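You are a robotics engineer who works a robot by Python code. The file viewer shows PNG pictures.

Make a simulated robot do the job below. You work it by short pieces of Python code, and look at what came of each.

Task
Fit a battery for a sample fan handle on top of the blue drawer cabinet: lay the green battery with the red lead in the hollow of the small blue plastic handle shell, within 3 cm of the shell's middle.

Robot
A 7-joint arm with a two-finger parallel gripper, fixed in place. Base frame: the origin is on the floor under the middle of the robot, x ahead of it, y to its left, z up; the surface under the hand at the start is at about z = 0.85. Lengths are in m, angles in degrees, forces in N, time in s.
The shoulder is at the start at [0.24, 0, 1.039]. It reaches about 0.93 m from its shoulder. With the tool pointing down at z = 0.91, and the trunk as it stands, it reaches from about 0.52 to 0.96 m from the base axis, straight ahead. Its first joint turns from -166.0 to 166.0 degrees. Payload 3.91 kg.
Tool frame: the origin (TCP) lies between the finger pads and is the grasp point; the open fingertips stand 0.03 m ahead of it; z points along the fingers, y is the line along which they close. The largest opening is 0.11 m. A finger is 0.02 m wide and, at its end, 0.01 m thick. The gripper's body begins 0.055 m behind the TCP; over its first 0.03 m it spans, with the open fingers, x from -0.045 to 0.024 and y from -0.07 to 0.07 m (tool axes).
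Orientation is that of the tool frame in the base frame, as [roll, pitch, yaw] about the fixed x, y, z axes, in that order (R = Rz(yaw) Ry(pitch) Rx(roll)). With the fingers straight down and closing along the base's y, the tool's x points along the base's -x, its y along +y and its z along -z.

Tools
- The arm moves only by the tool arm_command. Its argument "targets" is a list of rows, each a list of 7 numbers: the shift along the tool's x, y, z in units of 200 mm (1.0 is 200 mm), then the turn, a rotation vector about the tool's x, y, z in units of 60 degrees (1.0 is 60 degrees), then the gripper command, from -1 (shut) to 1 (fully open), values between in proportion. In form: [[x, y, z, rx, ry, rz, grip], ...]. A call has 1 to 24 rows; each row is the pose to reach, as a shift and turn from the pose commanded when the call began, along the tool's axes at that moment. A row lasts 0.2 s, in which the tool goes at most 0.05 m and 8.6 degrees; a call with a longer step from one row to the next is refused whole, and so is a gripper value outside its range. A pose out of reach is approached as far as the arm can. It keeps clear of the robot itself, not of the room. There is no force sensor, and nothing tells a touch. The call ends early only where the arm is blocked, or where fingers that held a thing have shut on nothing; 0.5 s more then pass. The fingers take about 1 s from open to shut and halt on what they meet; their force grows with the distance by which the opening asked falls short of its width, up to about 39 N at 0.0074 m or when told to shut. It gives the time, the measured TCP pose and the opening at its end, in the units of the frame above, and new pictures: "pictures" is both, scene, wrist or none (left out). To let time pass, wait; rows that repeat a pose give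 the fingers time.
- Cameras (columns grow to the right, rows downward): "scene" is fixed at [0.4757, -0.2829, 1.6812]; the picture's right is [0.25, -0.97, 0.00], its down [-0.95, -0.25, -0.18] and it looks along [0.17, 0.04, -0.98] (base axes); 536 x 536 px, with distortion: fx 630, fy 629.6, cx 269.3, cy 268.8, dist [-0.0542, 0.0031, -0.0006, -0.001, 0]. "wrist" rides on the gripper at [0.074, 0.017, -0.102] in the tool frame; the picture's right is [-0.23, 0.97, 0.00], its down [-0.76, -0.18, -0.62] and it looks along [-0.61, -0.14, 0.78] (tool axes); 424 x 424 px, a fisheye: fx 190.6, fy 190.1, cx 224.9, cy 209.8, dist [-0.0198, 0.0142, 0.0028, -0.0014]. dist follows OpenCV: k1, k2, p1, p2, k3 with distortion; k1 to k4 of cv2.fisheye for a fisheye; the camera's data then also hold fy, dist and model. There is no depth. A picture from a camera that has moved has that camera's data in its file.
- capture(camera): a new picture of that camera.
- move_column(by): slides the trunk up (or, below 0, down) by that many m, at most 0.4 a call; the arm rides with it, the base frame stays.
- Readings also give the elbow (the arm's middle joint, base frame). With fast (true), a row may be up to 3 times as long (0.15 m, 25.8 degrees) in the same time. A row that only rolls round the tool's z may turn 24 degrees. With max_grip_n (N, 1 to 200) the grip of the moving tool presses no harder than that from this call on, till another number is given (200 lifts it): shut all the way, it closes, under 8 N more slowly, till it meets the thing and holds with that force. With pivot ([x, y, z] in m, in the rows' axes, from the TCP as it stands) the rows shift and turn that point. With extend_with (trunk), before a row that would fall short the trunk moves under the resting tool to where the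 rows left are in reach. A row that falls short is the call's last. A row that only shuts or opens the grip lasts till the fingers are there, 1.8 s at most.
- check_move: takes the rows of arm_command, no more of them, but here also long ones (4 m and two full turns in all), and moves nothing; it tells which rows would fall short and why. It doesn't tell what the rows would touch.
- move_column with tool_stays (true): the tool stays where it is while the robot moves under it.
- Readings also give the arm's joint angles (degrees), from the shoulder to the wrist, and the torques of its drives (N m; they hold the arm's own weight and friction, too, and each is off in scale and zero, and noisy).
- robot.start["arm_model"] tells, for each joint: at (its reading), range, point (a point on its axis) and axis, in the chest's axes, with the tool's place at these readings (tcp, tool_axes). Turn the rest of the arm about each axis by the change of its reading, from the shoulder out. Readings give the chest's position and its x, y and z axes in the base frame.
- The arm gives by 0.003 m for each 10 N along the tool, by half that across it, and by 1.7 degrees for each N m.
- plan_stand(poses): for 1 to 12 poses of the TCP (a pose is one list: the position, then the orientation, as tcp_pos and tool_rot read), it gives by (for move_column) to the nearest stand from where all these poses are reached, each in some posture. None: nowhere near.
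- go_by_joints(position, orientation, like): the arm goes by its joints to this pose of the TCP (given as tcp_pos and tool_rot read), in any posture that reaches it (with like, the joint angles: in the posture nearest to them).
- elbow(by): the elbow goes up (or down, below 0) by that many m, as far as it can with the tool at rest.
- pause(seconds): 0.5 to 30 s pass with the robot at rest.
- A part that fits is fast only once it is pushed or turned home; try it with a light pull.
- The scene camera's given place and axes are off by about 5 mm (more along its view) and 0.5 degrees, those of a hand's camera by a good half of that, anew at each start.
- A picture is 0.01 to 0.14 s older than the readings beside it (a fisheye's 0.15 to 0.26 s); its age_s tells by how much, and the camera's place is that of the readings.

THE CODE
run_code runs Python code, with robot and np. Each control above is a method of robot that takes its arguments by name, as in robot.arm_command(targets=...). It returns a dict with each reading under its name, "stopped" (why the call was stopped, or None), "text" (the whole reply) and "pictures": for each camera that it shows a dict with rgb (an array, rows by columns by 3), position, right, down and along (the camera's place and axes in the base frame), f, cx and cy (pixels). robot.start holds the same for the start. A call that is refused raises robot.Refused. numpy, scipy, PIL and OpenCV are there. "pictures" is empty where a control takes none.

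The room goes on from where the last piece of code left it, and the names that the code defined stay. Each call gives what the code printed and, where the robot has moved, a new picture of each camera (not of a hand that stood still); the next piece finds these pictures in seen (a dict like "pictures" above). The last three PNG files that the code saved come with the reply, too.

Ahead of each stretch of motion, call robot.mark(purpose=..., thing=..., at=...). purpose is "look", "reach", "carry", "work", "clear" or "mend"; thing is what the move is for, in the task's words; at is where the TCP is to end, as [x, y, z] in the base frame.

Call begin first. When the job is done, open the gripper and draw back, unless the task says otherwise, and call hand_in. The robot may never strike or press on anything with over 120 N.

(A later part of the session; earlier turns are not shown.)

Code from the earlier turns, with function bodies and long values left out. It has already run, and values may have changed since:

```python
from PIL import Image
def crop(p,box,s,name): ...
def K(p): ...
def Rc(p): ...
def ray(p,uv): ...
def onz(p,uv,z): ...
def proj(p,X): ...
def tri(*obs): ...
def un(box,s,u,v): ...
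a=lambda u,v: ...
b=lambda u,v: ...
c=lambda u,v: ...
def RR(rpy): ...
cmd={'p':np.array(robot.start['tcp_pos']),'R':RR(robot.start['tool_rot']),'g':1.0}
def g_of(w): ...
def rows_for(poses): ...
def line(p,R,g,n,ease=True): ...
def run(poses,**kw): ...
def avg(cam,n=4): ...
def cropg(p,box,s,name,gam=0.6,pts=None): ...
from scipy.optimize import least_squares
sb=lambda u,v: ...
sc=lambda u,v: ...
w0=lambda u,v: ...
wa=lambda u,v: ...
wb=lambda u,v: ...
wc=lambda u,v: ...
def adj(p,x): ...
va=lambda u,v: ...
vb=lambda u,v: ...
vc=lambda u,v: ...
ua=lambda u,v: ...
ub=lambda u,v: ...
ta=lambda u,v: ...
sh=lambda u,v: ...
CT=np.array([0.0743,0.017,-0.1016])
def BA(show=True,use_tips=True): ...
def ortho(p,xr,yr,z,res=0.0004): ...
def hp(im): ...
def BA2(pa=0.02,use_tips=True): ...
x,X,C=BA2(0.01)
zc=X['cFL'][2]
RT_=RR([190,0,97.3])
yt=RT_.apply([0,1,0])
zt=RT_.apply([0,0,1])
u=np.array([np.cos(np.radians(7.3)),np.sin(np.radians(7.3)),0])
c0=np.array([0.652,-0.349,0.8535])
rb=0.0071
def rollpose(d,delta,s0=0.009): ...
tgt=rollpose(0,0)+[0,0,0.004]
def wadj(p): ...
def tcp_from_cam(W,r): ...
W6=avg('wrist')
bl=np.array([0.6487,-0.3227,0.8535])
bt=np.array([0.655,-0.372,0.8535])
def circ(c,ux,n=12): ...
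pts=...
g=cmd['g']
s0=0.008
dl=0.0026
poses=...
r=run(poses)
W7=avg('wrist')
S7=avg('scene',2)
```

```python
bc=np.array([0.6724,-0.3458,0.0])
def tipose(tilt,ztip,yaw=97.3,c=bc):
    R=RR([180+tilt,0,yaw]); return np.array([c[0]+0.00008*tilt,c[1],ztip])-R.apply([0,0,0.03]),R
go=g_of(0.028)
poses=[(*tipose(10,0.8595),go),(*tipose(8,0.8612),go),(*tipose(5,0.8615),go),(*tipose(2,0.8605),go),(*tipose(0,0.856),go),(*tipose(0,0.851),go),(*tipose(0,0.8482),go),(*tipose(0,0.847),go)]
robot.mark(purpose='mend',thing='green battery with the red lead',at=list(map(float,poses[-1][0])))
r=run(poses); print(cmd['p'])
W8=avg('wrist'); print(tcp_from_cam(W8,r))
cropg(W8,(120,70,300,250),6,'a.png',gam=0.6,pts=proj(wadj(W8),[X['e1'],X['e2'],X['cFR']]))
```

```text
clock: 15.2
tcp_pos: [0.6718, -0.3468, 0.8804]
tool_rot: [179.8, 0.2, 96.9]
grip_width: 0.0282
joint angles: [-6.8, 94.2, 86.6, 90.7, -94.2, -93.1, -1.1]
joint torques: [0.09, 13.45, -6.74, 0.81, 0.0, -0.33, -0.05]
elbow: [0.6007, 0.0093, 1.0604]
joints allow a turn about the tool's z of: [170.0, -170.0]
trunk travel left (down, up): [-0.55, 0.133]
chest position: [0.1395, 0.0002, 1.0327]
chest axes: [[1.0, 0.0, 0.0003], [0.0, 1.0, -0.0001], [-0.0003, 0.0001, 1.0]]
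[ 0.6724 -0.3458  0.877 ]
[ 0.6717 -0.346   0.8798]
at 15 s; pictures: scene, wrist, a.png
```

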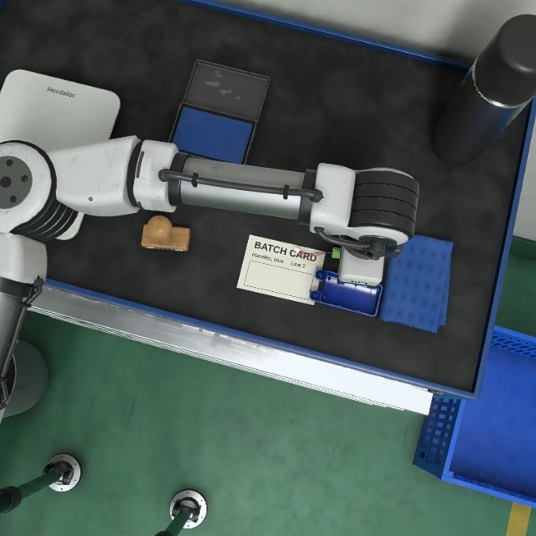

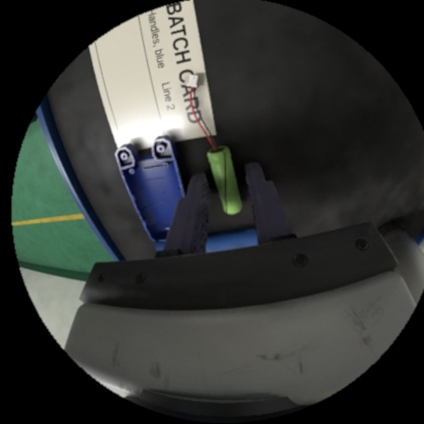

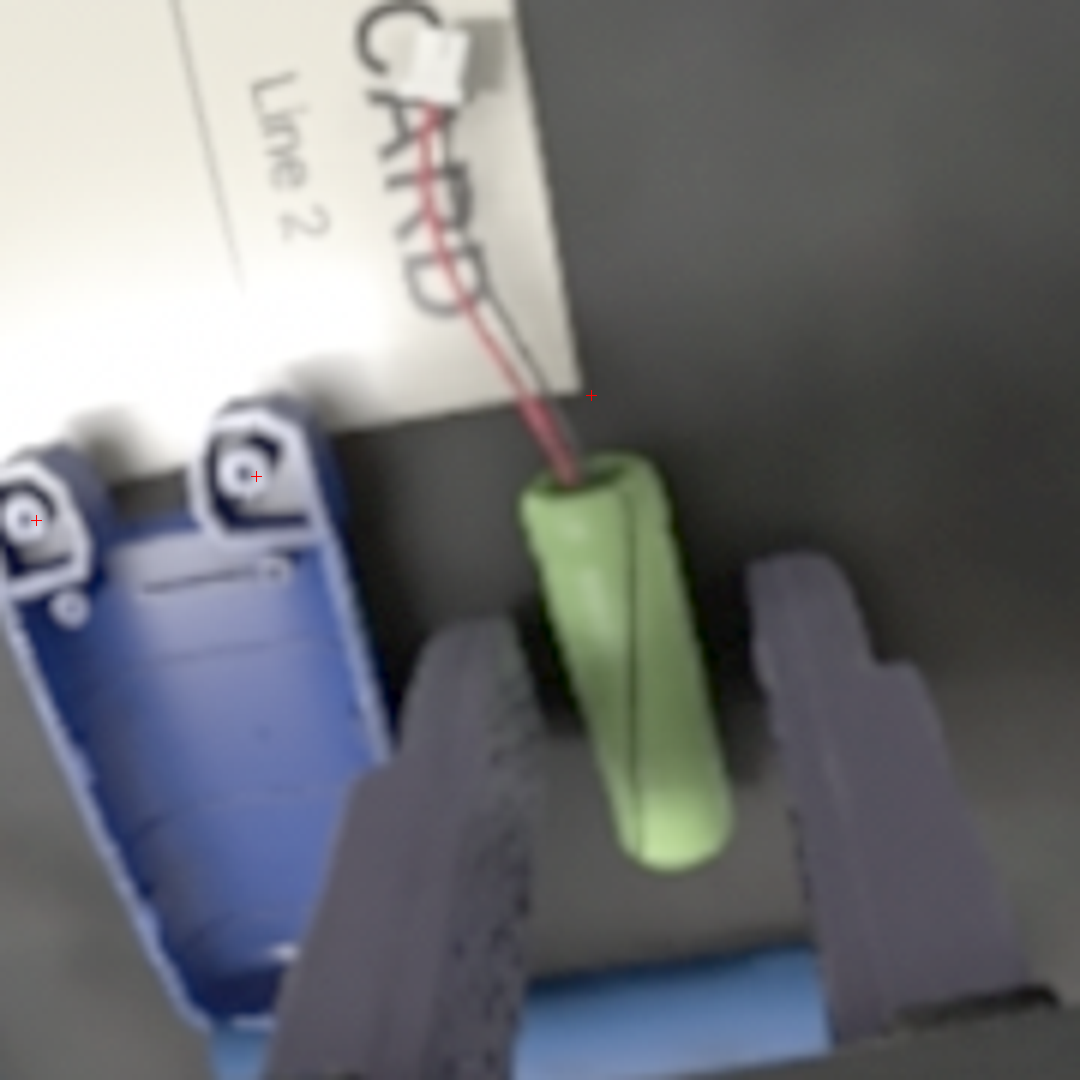

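```python
xa=lambda u,v:un((160,110),8,u,v); ya=lambda u,v:un((130,60),6,u,v); za=lambda u,v:un((120,70),6,u,v)
def refit(p,pairs):
    def f(d): return np.concatenate([((proj(adj(p,x[6:12]+d),[X[n] for n in pairs])-np.array(list(pairs.values())))/0.5).ravel(),d[:3]/.002,d[3:]/np.radians(.3)])
    d=least_squares(f,np.zeros(6),x_scale=1e-3).x; print(Rc(p)@d[:3],np.degrees(d[3:])); return adj(p,x[6:12]+d)
C6=refit(W6,dict(e1=xa(381,147),e2=xa(86,178),cFR=xa(803,95),post2=xa(128,298)))
C7=refit(W7,dict(e1=ya(222,487),e2=ya(38,516),cFR=ya(538,428),post2=ya(78,594)))
C8=refit(W8,dict(e1=za(243,473),e2=za(24,517),cFR=za(583,390),post2=za(69,608)))
ims=[ortho(c_,(0.59,0.69),(-0.41,-0.26),z_,0.00025) for c_,z_ in ((C8,zc+0.007),(C7,zc+0.0125),(C6,zc+0.0125),(C['S'],zc+0.0125))]
for im in ims:
    for k in range(0,400,40): im[::4,k]=(255,255,0)
    for k in range(0,600,40): im[k,::4]=(255,255,0)
Image.fromarray(np.hstack(ims)).save('a.png')
print('red',[onz(C8,za(*uv),zc+0.007)[:2] for uv in((570,478),(530,400),(470,310),(435,230),(424,160),(437,65))])
print('black',[onz(C8,za(*uv),zc+0.007)[:2] for uv in((550,390),(505,315))])
print('bat',[onz(C8,za(*uv),zc+0.007)[:2] for uv in((522,497),(657,472),(622,838),(733,815))])
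ribs=[onz(C['S'],sh(*uv),zc+0.004) for uv in((477,280),(712,345),(925,405))];print('ribs',ribs)
def ony(p,uv,y): o,d=ray(p,uv); return o+d*(y-o[1])/d[1]
print([ony(C6,xa(*uv),ribs[1][1])-[0.6192,0,zc] for uv in((150,620),(200,590),(270,570),(365,567))])
print([ony(C6,xa(*uv),ribs[0][1])-[0.6192,0,zc] for uv in((115,425),(200,392),(300,375),(420,372))])
cropg(W7,(125,120,205,235),9,'b.png',gam=0.6)
```

```text
[-0.0014 -0.0003 -0.0003] [-0.01   -0.0907  0.0197]
[-0.0002  0.0005 -0.0002] [ 0.0065 -0.0495 -0.0112]
[ 0.0008 -0.0008 -0.0009] [-0.0271  0.0409 -0.0051]
red [array([ 0.6671, -0.3206]), array([ 0.664 , -0.3111]), array([ 0.6593, -0.3004]), array([ 0.6571, -0.2912]), array([ 0.6572, -0.2837]), array([ 0.66 , -0.274])]
black [array([ 0.6663, -0.3103]), array([ 0.6628, -0.3014])]
bat [array([ 0.6615, -0.3222]), array([ 0.6765, -0.321 ]), array([ 0.6671, -0.3709]), array([ 0.6818, -0.3686])]
ribs [array([ 0.632 , -0.3395,  0.8508]), array([ 0.6316, -0.3628,  0.8508]), array([ 0.6311, -0.3839,  0.8508])]
[array([-0.0206, -0.3628,  0.011 ]), array([-0.0167, -0.3628,  0.005 ]), array([-0.0095, -0.3628,  0.0011]), array([ 0.0015, -0.3628,  0.0009])]
[array([-0.0191, -0.3395,  0.0098]), array([-0.0121, -0.3395,  0.003 ]), array([-0.0018, -0.3395,  0.0003]), array([ 0.0112, -0.3395,  0.0011])]
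at 15 s; pictures: a.png, b.png
```

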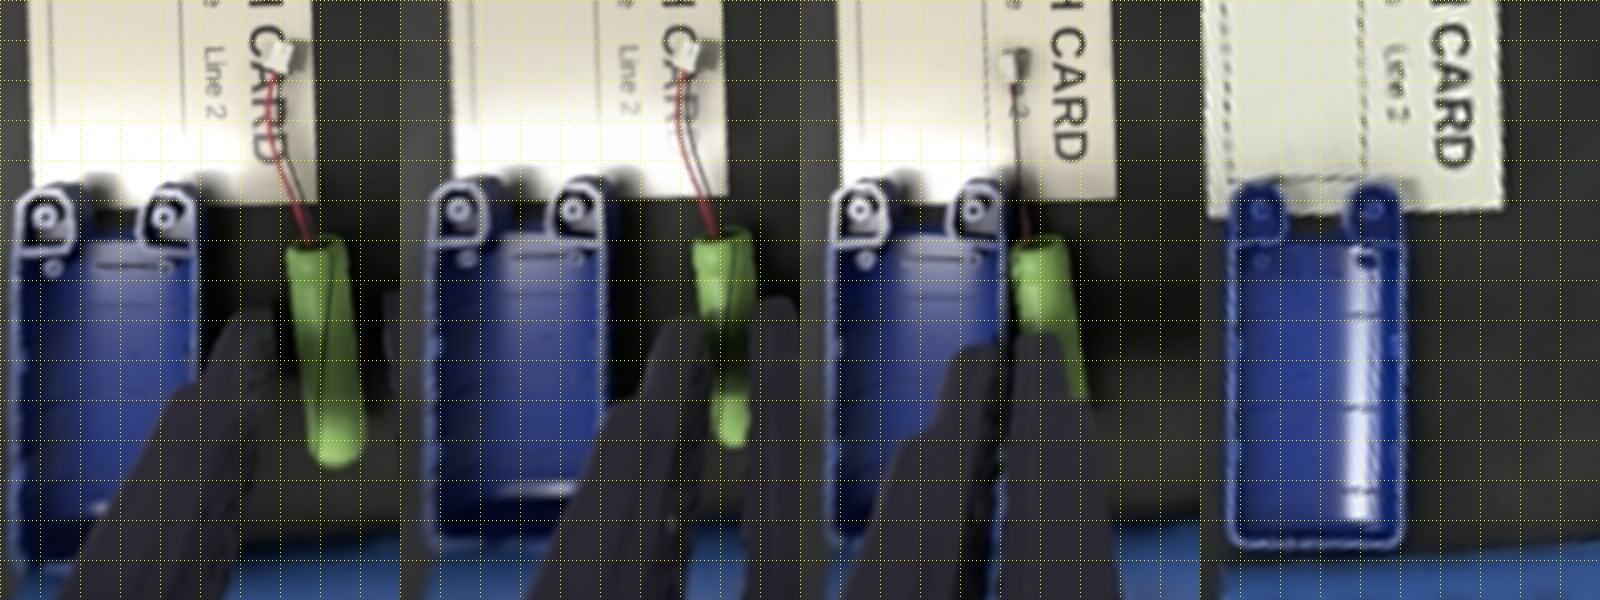

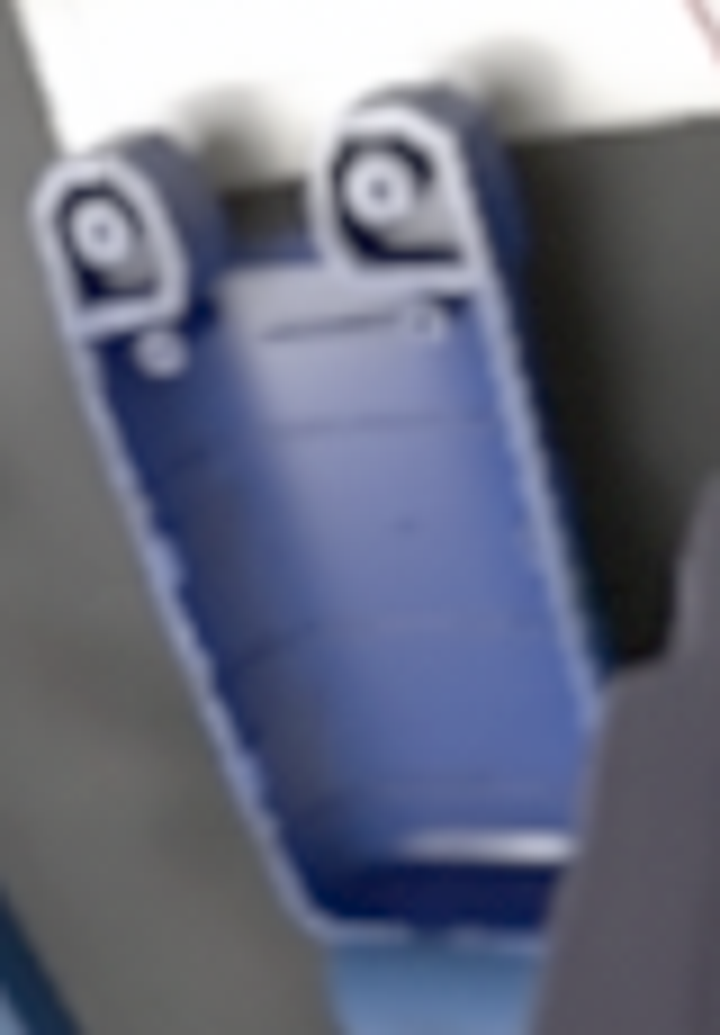

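```python
pg=np.array([0.6722,-0.3458,0.8797])
robot.mark(purpose='mend',thing='green battery with the red lead',at=list(map(float,pg)))
r=run([(pg,cmd['R'],cmd['g']),(pg,cmd['R'],-1)],max_grip_n=7)
W9=avg('wrist'); print(tcp_from_cam(W9,r))
cropg(W9,(120,70,300,250),6,'a.png',gam=0.6,pts=proj(wadj(W9),[X['e1'],X['e2'],X['cFR']]))
cropg(W9,(180,130,290,230),10,'b.png',gam=0.5)
```

```text
clock: 16.9
tcp_pos: [0.6719, -0.3469, 0.8804]
tool_rot: [179.9, -0.1, 97.1]
grip_width: 0.0131
joint angles: [-6.6, 94.3, 86.7, 90.3, -94.3, -93.5, -1.1]
joint torques: [0.93, 16.44, -9.5, 0.02, 0.06, 0.07, -0.01]
elbow: [0.6021, 0.0037, 1.0643]
joints allow a turn about the tool's z of: [170.0, -170.0]
trunk travel left (down, up): [-0.55, 0.133]
chest position: [0.1398, 0.0001, 1.0325]
chest axes: [[1.0, 0.0, 0.0], [0.0, 1.0, 0.0], [0.0, 0.0, 1.0]]
[ 0.6727 -0.3466  0.8793]
at 17 s; pictures: scene, wrist, a.png, b.png
```

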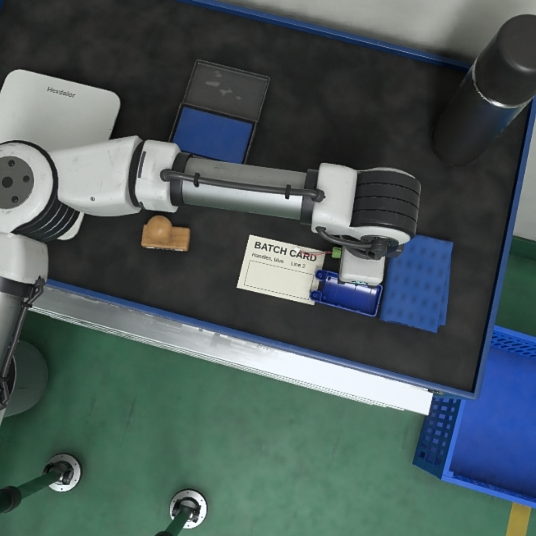

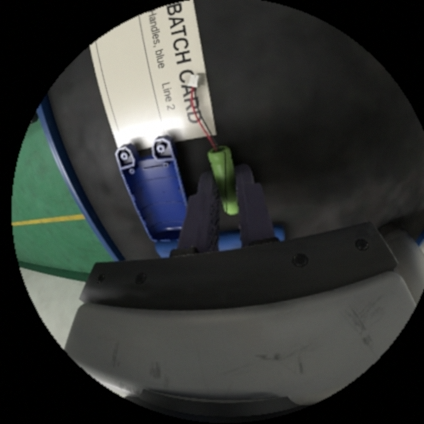

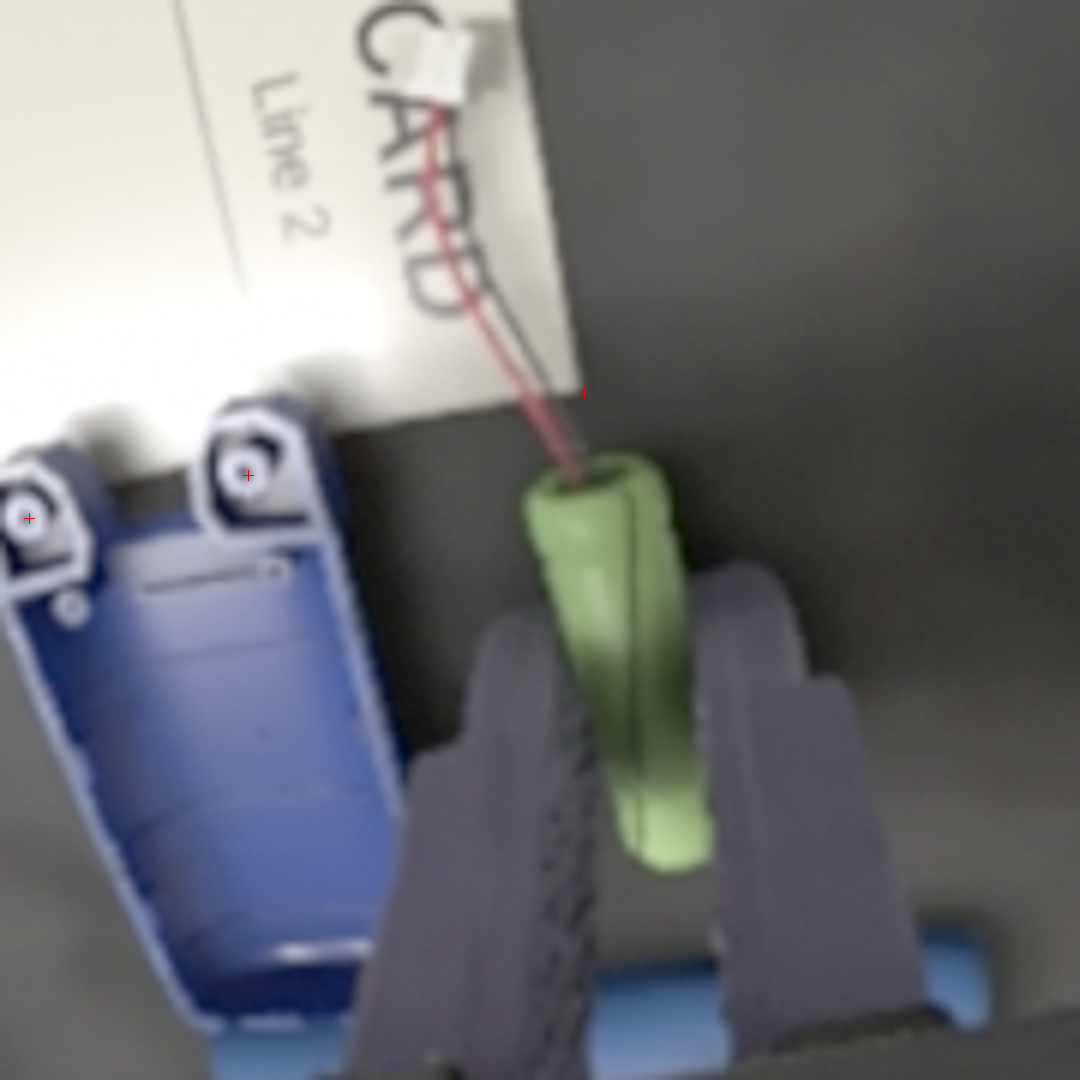

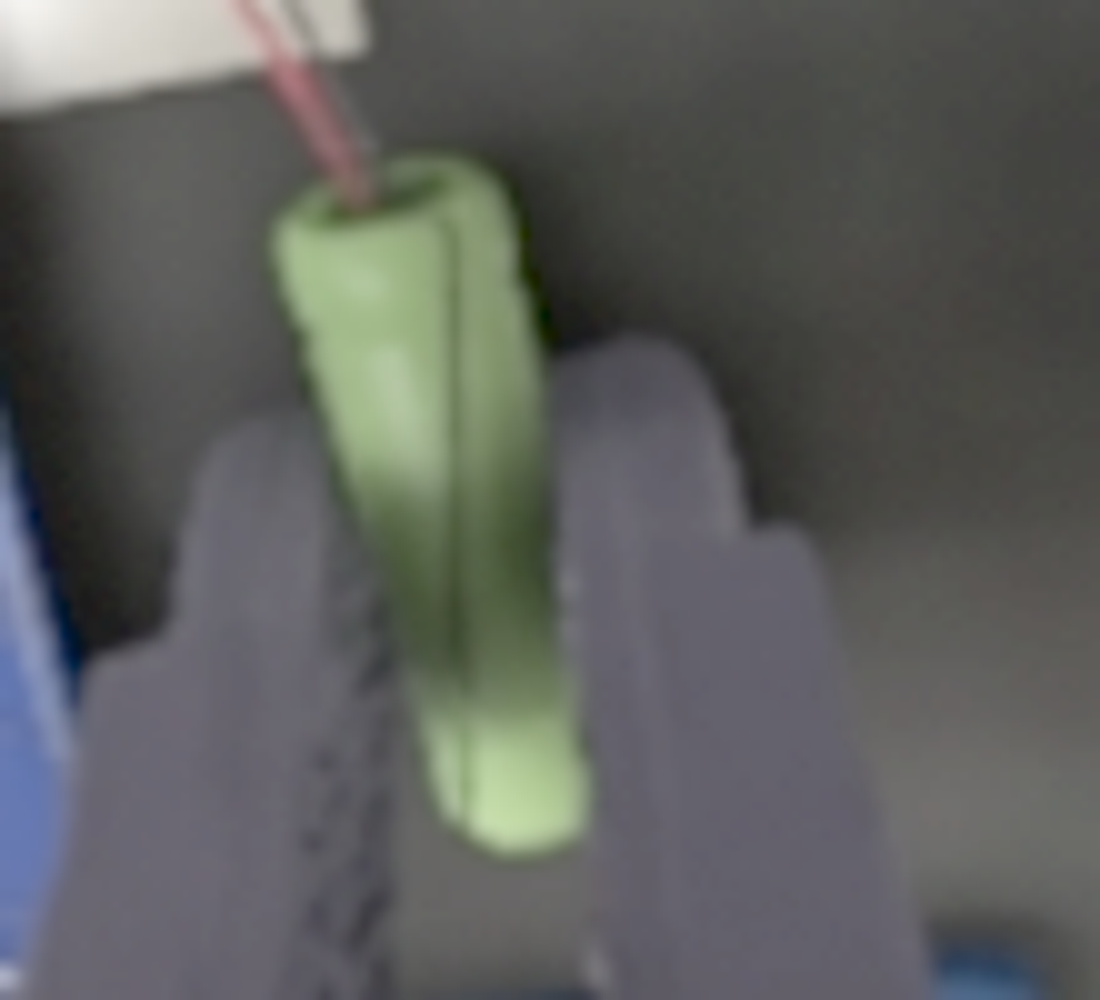

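```python
pe=np.array([0.6191,-0.357,0.8855])
robot.mark(purpose='carry',thing='green battery with the red lead',at=list(map(float,pe)))
poses=[]
for s,z in ((0,0.8865),(0.06,0.8975),(0.32,0.9035),(0.68,0.904),(0.94,0.9015),(1,0.896),(1,0.8895),(1,0.8855)):
    p=pg+(pe-pg)*s; p[2]=z; poses.append((p,RR([180,0,97.3+(86-97.3)*s]),-1))
r=run(poses)
W10=avg('wrist'); S10=avg('scene',2); print(tcp_from_cam(W10,r))
cropg(W10,(130,70,310,250),6,'a.png',gam=0.6,pts=proj(wadj(W10),[X['e1'],X['e2'],X['cFR']]))
cropg(W10,(180,130,290,230),10,'b.png',gam=0.5)
cropg(S10,(280,235,400,325),9,'c.png',gam=0.8)
```

```text
clock: 18.8
tcp_pos: [0.6195, -0.357, 0.8873]
tool_rot: [179.9, 0.0, 86.0]
grip_width: 0.0131
joint angles: [-6.1, 94.2, 85.5, 98.5, -94.7, -93.8, 1.3]
joint torques: [1.24, 14.86, -9.13, -0.44, 0.07, 0.17, 0.02]
elbow: [0.6016, 0.0054, 1.0654]
joints allow a turn about the tool's z of: [170.0, -180.0]
trunk travel left (down, up): [-0.55, 0.133]
chest position: [0.1404, -0.0001, 1.0354]
chest axes: [[1.0, 0.0, 0.0], [0.0, 1.0, 0.0], [0.0, 0.0, 1.0]]
[ 0.6191 -0.3568  0.8858]
at 19 s; pictures: scene, wrist, a.png, b.png, c.png
```

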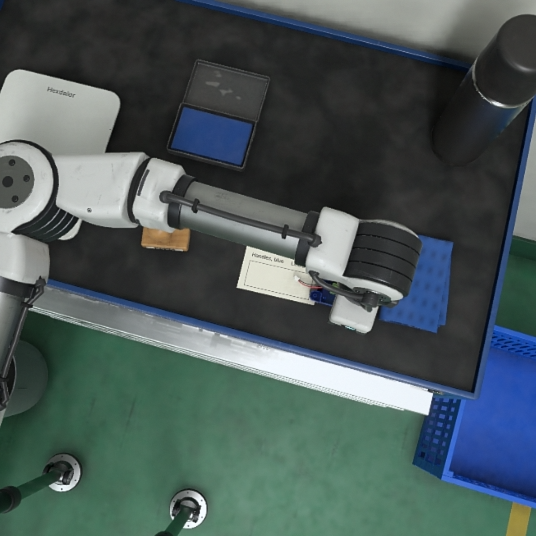

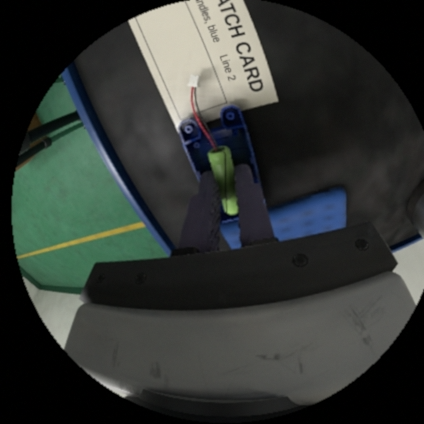

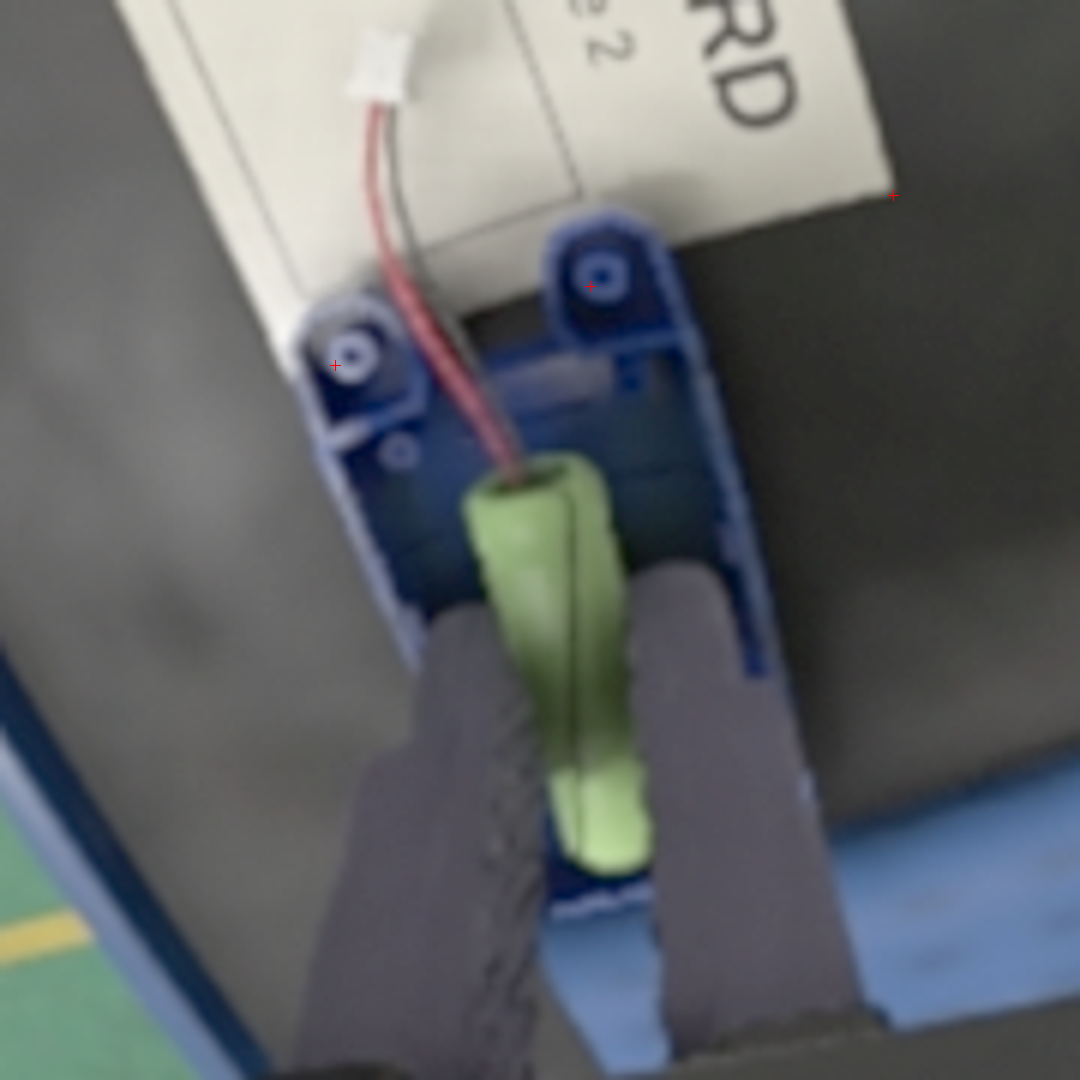

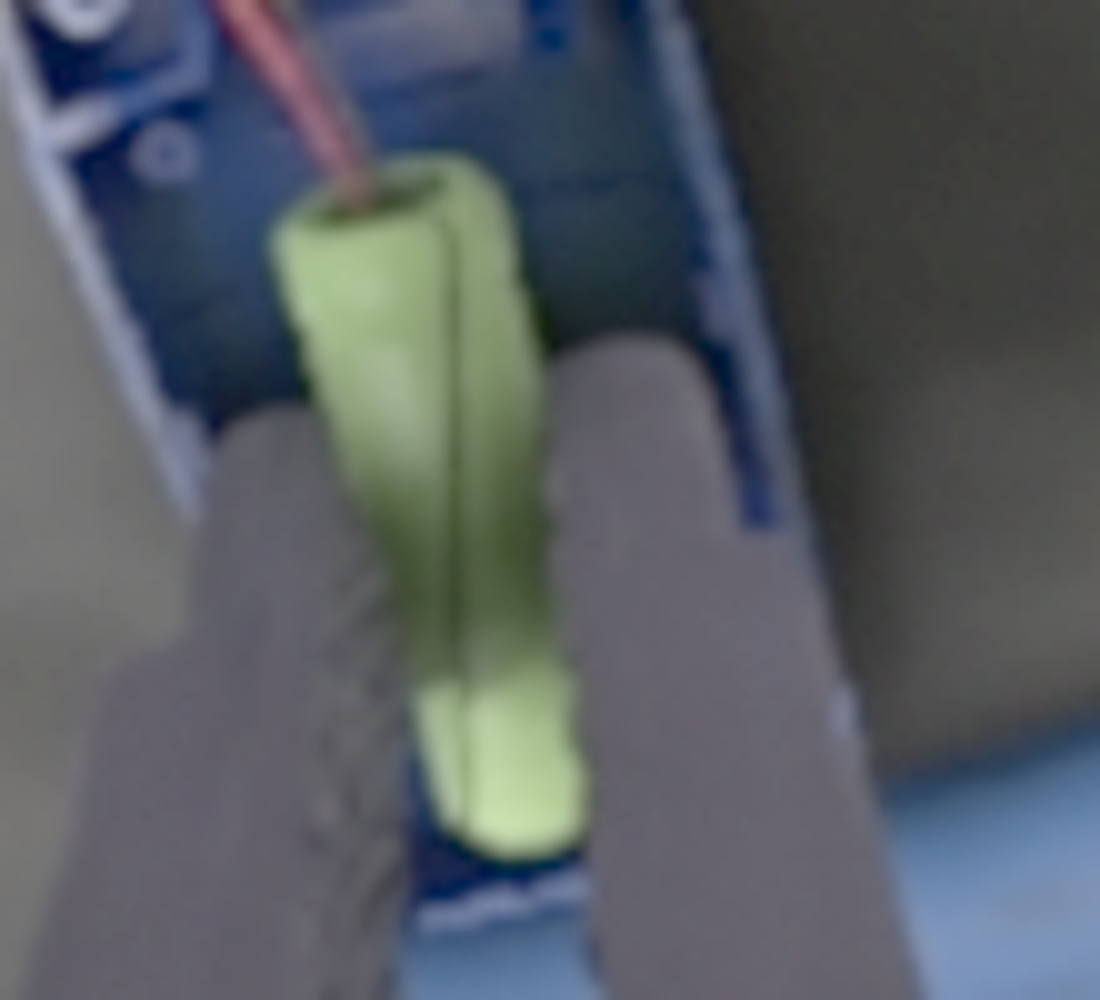

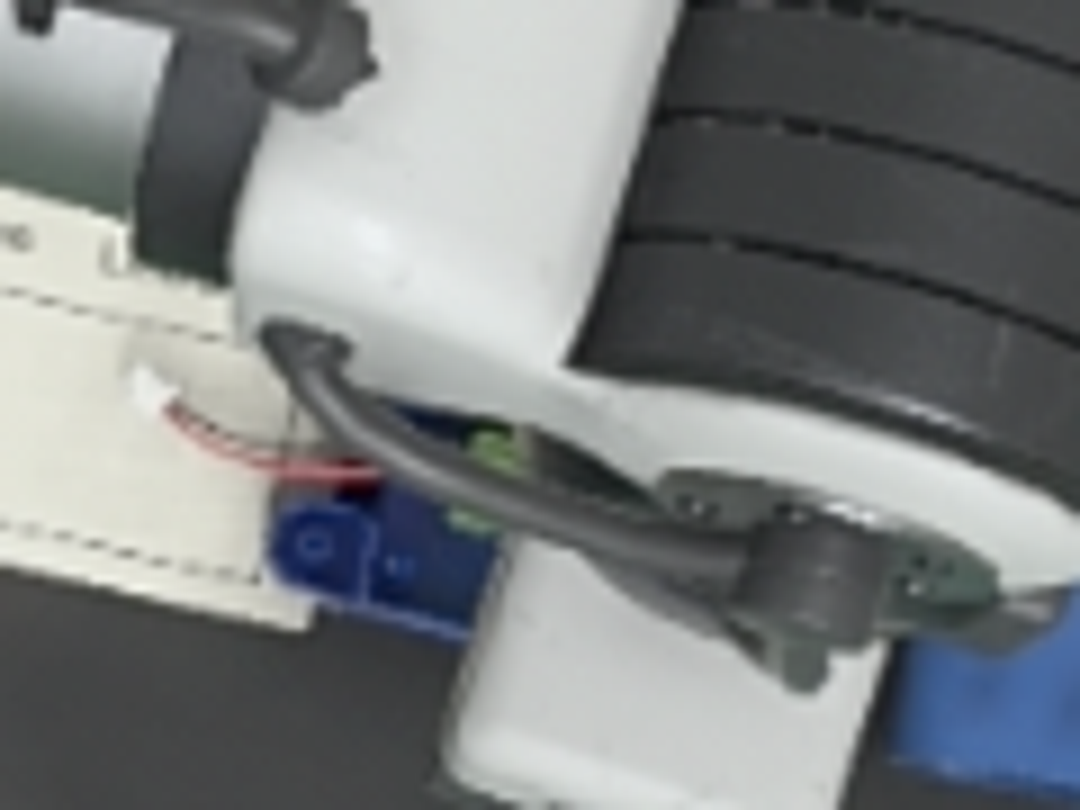

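```python
qa=lambda u,v:un((130,70),6,u,v)
C10=refit(W10,dict(e1=qa(601,277),e2=qa(350,356),cFR=qa(894,190),post2=qa(399,452)))
dx=float(np.clip(0.6194-(tcp_from_cam(W10,r)[0]+(C10['position']-wadj(W10)['position'])[0]),-0.001,0.0012)); print(dx)
pe2=np.array([0.6191+dx,-0.357,0.8828])
robot.mark(purpose='carry',thing='green battery with the red lead',at=list(map(float,pe2)))
r=run([(pe2+[0,0,0.0012],cmd['R'],-1),(pe2,cmd['R'],-1)])
W11=avg('wrist'); print(tcp_from_cam(W11,r))
cropg(W11,(130,70,310,250),6,'a.png',gam=0.6,pts=proj(wadj(W11),[X['e1'],X['e2'],X['cFR']]))
```

```text
[-0.0011  0.0001  0.003 ] [-0.0335 -0.0482  0.0629]
0.0012
clock: 19.3
tcp_pos: [0.6201, -0.358, 0.8849]
tool_rot: [-180.0, 0.1, 86.0]
grip_width: 0.0131
joint angles: [-6.0, 94.0, 85.6, 98.2, -94.6, -93.7, 1.5]
joint torques: [1.13, 13.63, -7.66, -0.56, 0.2, 0.18, 0.02]
elbow: [0.601, 0.0046, 1.0611]
joints allow a turn about the tool's z of: [170.0, -180.0]
trunk travel left (down, up): [-0.55, 0.133]
chest position: [0.1401, 0.0001, 1.0355]
chest axes: [[1.0, 0.0, 0.0004], [0.0, 1.0, -0.0003], [-0.0004, 0.0003, 1.0]]
[ 0.6205 -0.3575  0.8861]
at 19 s; pictures: scene, wrist, a.png
```

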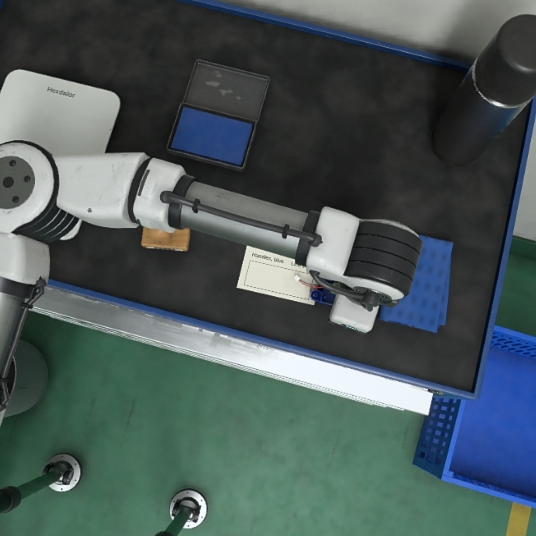

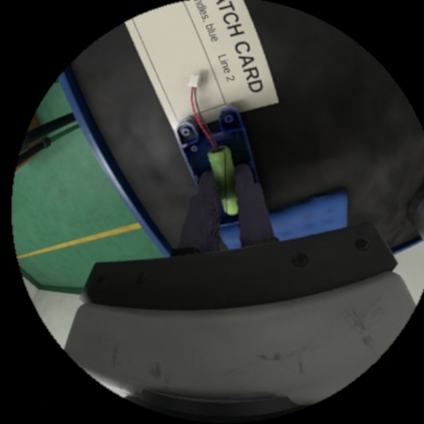

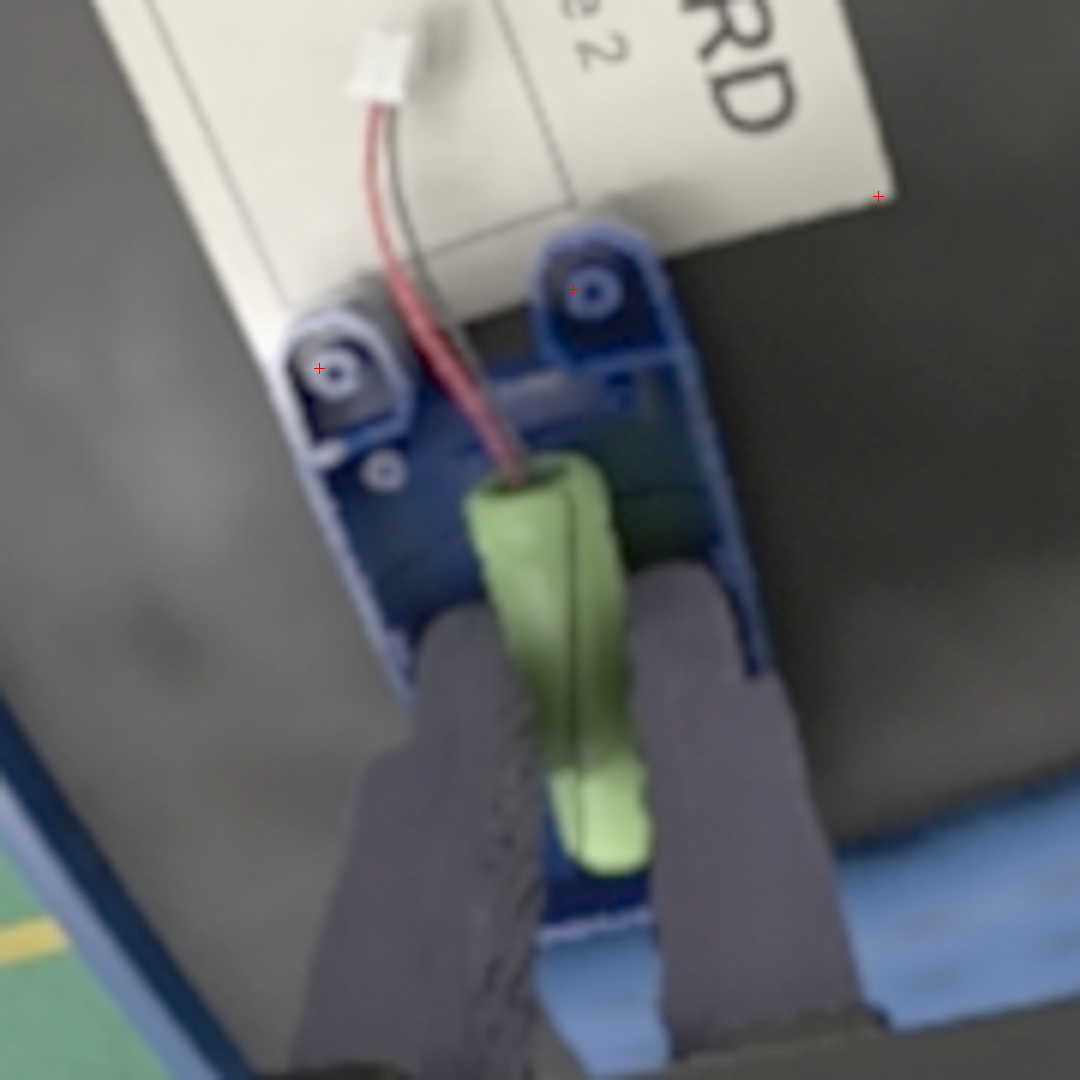

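```python
robot.mark(purpose='clear',thing='green battery with the red lead',at=[float(pe2[0]),-0.357,0.905])
go=g_of(0.0166)
r=run([(pe2+[0,0,0.002],cmd['R'],go),(pe2+[0,0,0.0023],cmd['R'],go),(pe2+[0,0,0.0026],cmd['R'],go),(pe2+[0,0,0.003],cmd['R'],go)])
W12=avg('wrist'); print(tcp_from_cam(W12,r))
cropg(W12,(130,70,310,250),6,'a.png',gam=0.6,pts=proj(wadj(W12),[X['e1'],X['e2'],X['cFR']]))
```

```text
clock: 20.2
tcp_pos: [0.6199, -0.3574, 0.8874]
tool_rot: [-180.0, 0.1, 86.0]
grip_width: 0.0161
joint angles: [-6.1, 94.0, 85.4, 98.2, -94.7, -93.8, 1.5]
joint torques: [0.88, 14.1, -8.02, -0.22, 0.16, 0.1, 0.02]
elbow: [0.6007, 0.0019, 1.0665]
joints allow a turn about the tool's z of: [170.0, -180.0]
trunk travel left (down, up): [-0.55, 0.133]
chest position: [0.1402, -0.0, 1.0354]
chest axes: [[1.0, 0.0, 0.0003], [0.0, 1.0, -0.0002], [-0.0003, 0.0002, 1.0]]
[ 0.6204 -0.3574  0.8863]
at 20 s; pictures: scene, wrist, a.png
```

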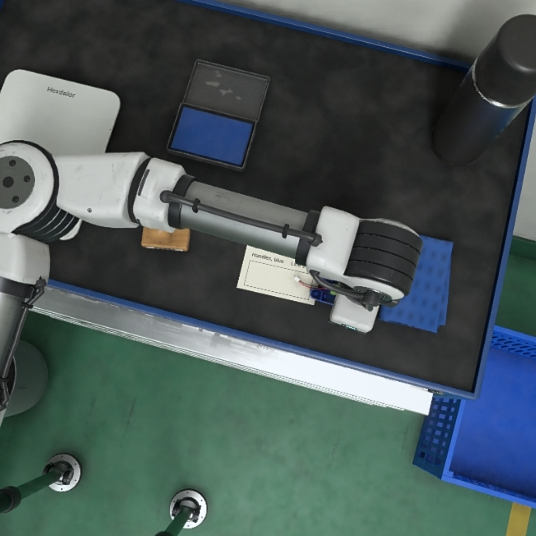

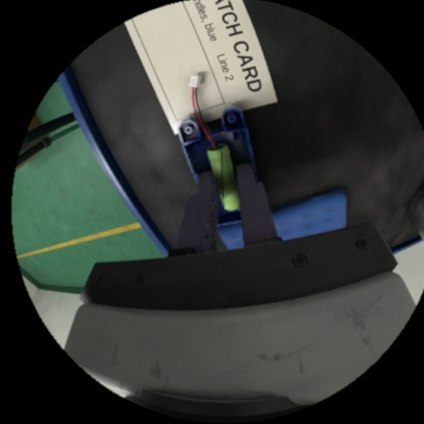

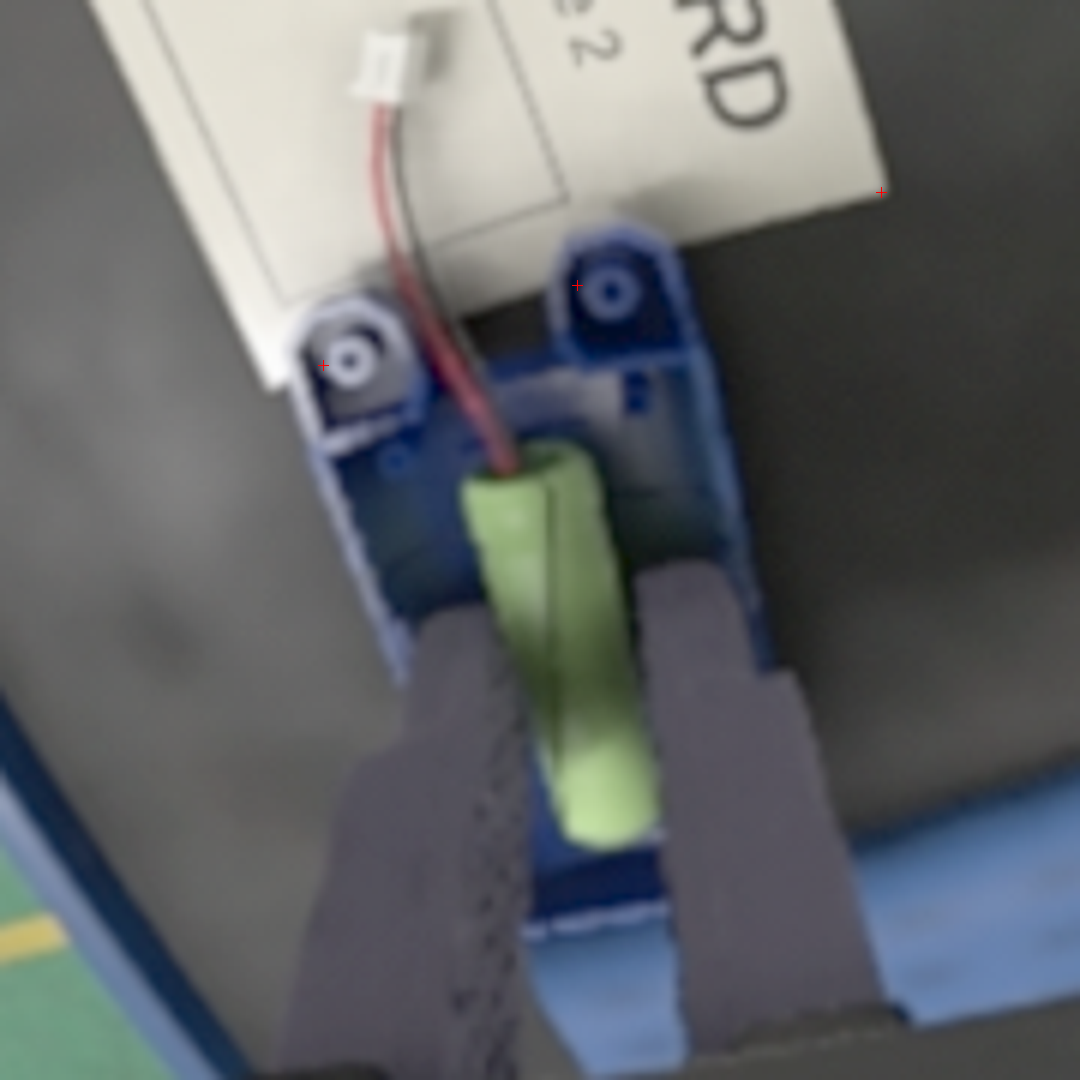

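```python
robot.mark(purpose='clear',thing='green battery with the red lead',at=[float(pe2[0]),-0.357,0.893])
p=cmd['p'].copy(); R87=RR([180,0,87])
r=run([(p+[0,0,0.002],RR([180,0,86.5]),go),(p+[0,0,0.0045],R87,go),(p+[0,0,0.007],R87,go)])
W13=avg('wrist'); S13=avg('scene',2); print(tcp_from_cam(W13,r))
cropg(W13,(130,70,310,250),6,'a.png',gam=0.6,pts=proj(wadj(W13),[X['e1'],X['e2'],X['cFR']]))
cropg(S13,(280,235,400,325),9,'c.png',gam=0.8)
```

```text
clock: 21.1
tcp_pos: [0.6212, -0.358, 0.8923]
tool_rot: [-179.9, 0.1, 86.8]
grip_width: 0.0172
joint angles: [-6.1, 94.4, 84.8, 97.9, -95.2, -94.4, 0.9]
joint torques: [0.83, 15.65, -9.54, -0.32, 0.01, -0.01, 0.0]
elbow: [0.599, 0.0023, 1.0628]
joints allow a turn about the tool's z of: [170.0, -180.0]
trunk travel left (down, up): [-0.55, 0.133]
chest position: [0.1404, -0.0001, 1.0353]
chest axes: [[1.0, 0.0, 0.0], [0.0, 1.0, 0.0], [0.0, 0.0, 1.0]]
[ 0.6207 -0.357   0.8921]
at 21 s; pictures: scene, wrist, a.png, c.png
```

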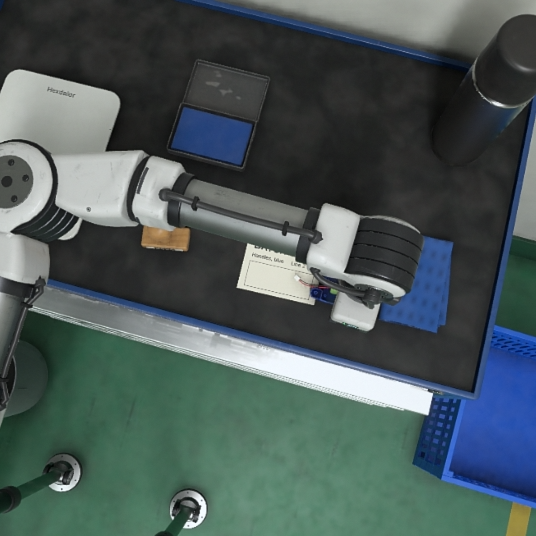

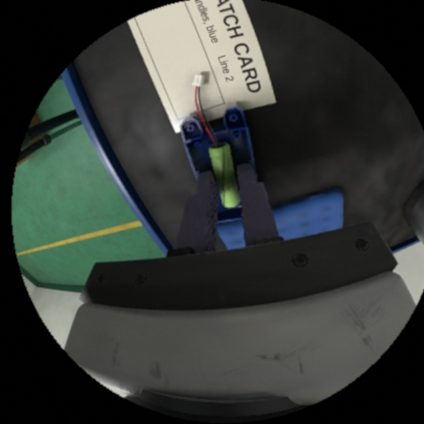

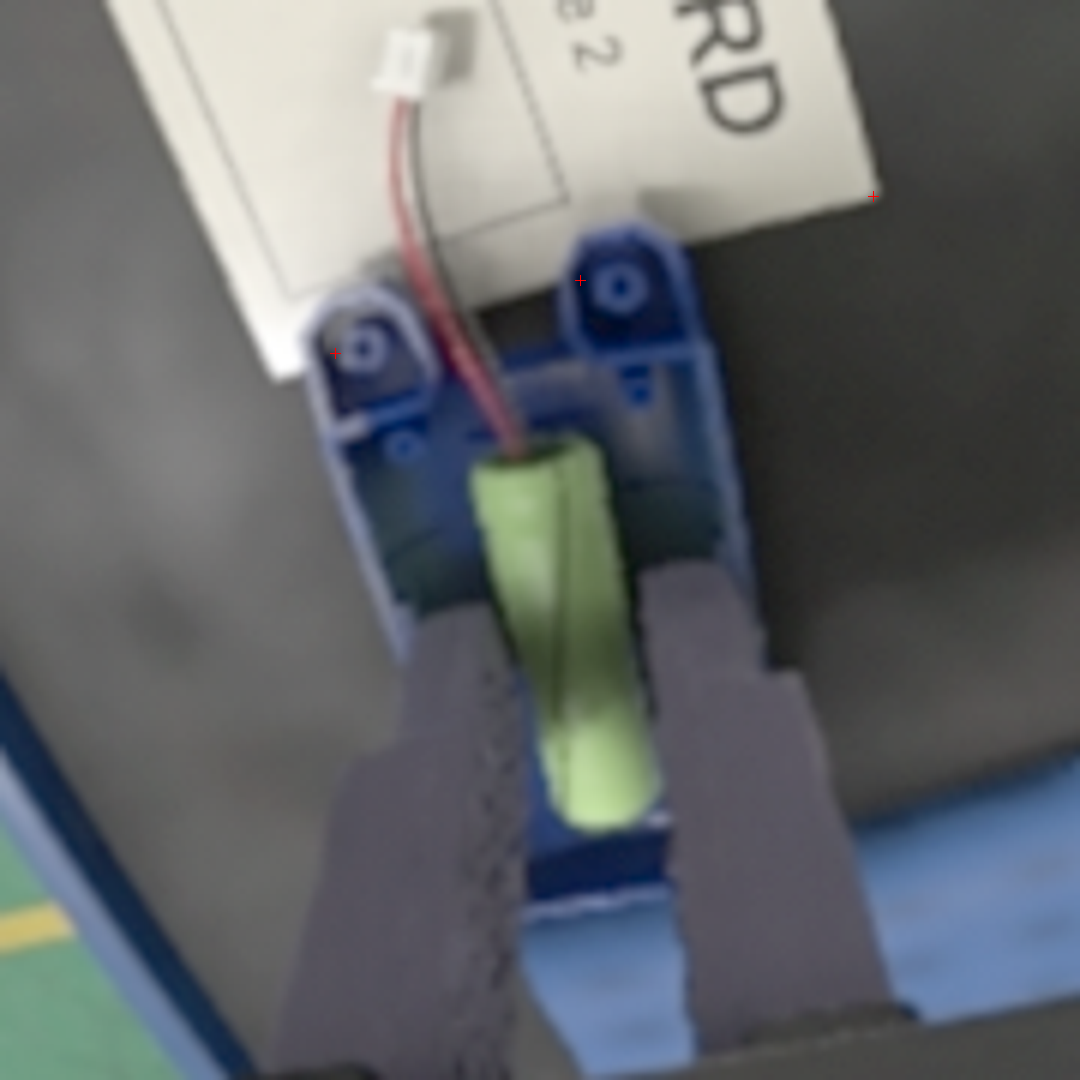

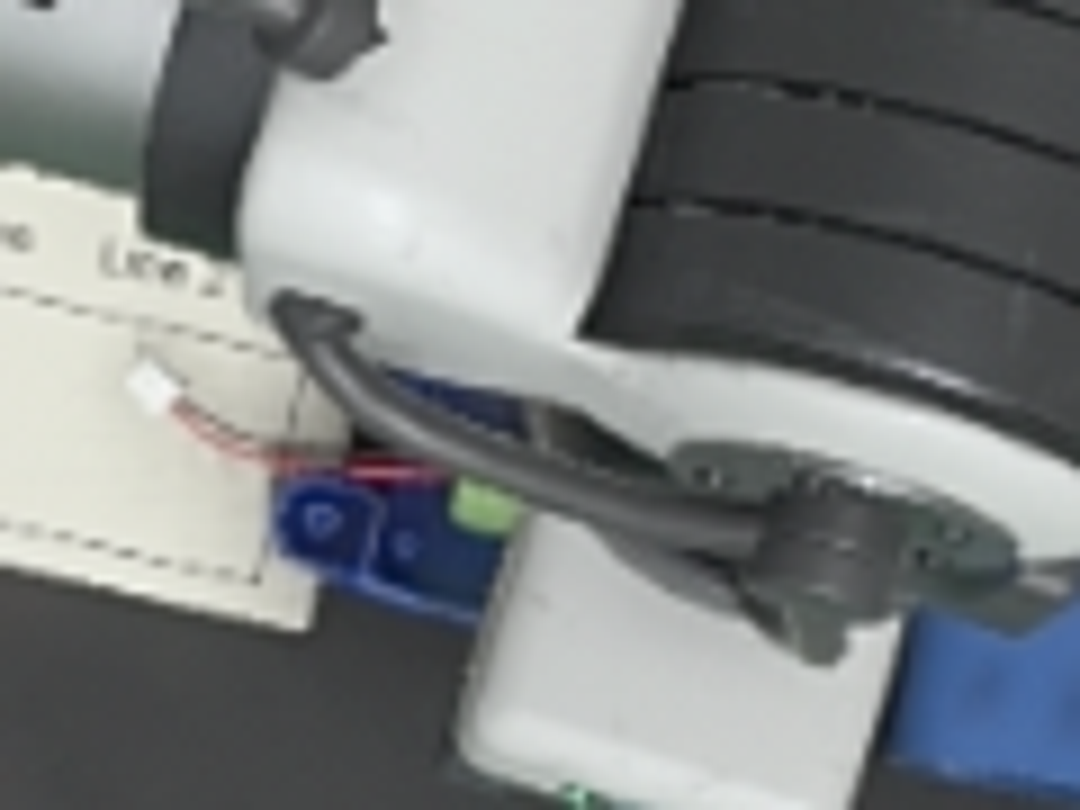

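```python
p=cmd['p'].copy(); gn=g_of(0.014)
robot.mark(purpose='clear',thing='green battery with the red lead',at=[float(p[0]),-0.357,float(p[2]+0.014)])
r=run([(p+[0,0,0.0005],R87,g_of(0.0135)),(p+[0,0,0.002],R87,g_of(0.0135)),(p+[0,0,0.005],R87,g_of(0.0135)),(p+[0,0,0.011],R87,g_of(0.0135)),(p+[0,0,0.014],R87,g_of(0.0135))])
W14=avg('wrist'); print(tcp_from_cam(W14,r))
cropg(W14,(130,70,310,250),6,'a.png',gam=0.6,pts=proj(wadj(W14),[X['e1'],X['e2'],X['cFR']]))
```

```text
clock: 22.5
tcp_pos: [0.6206, -0.3572, 0.9078]
tool_rot: [-179.9, 0.1, 86.8]
grip_width: 0.0138
joint angles: [-5.9, 95.3, 83.4, 97.6, -96.2, -95.7, 0.9]
joint torques: [0.9, 15.7, -9.56, -0.44, 0.0, 0.07, -0.01]
elbow: [0.5977, 0.0033, 1.0714]
joints allow a turn about the tool's z of: [170.0, -180.0]
trunk travel left (down, up): [-0.55, 0.133]
chest position: [0.1404, -0.0001, 1.0353]
chest axes: [[1.0, 0.0, 0.0], [0.0, 1.0, 0.0], [0.0, 0.0, 1.0]]
[ 0.6203 -0.3568  0.9071]
at 23 s; pictures: scene, wrist, a.png
```

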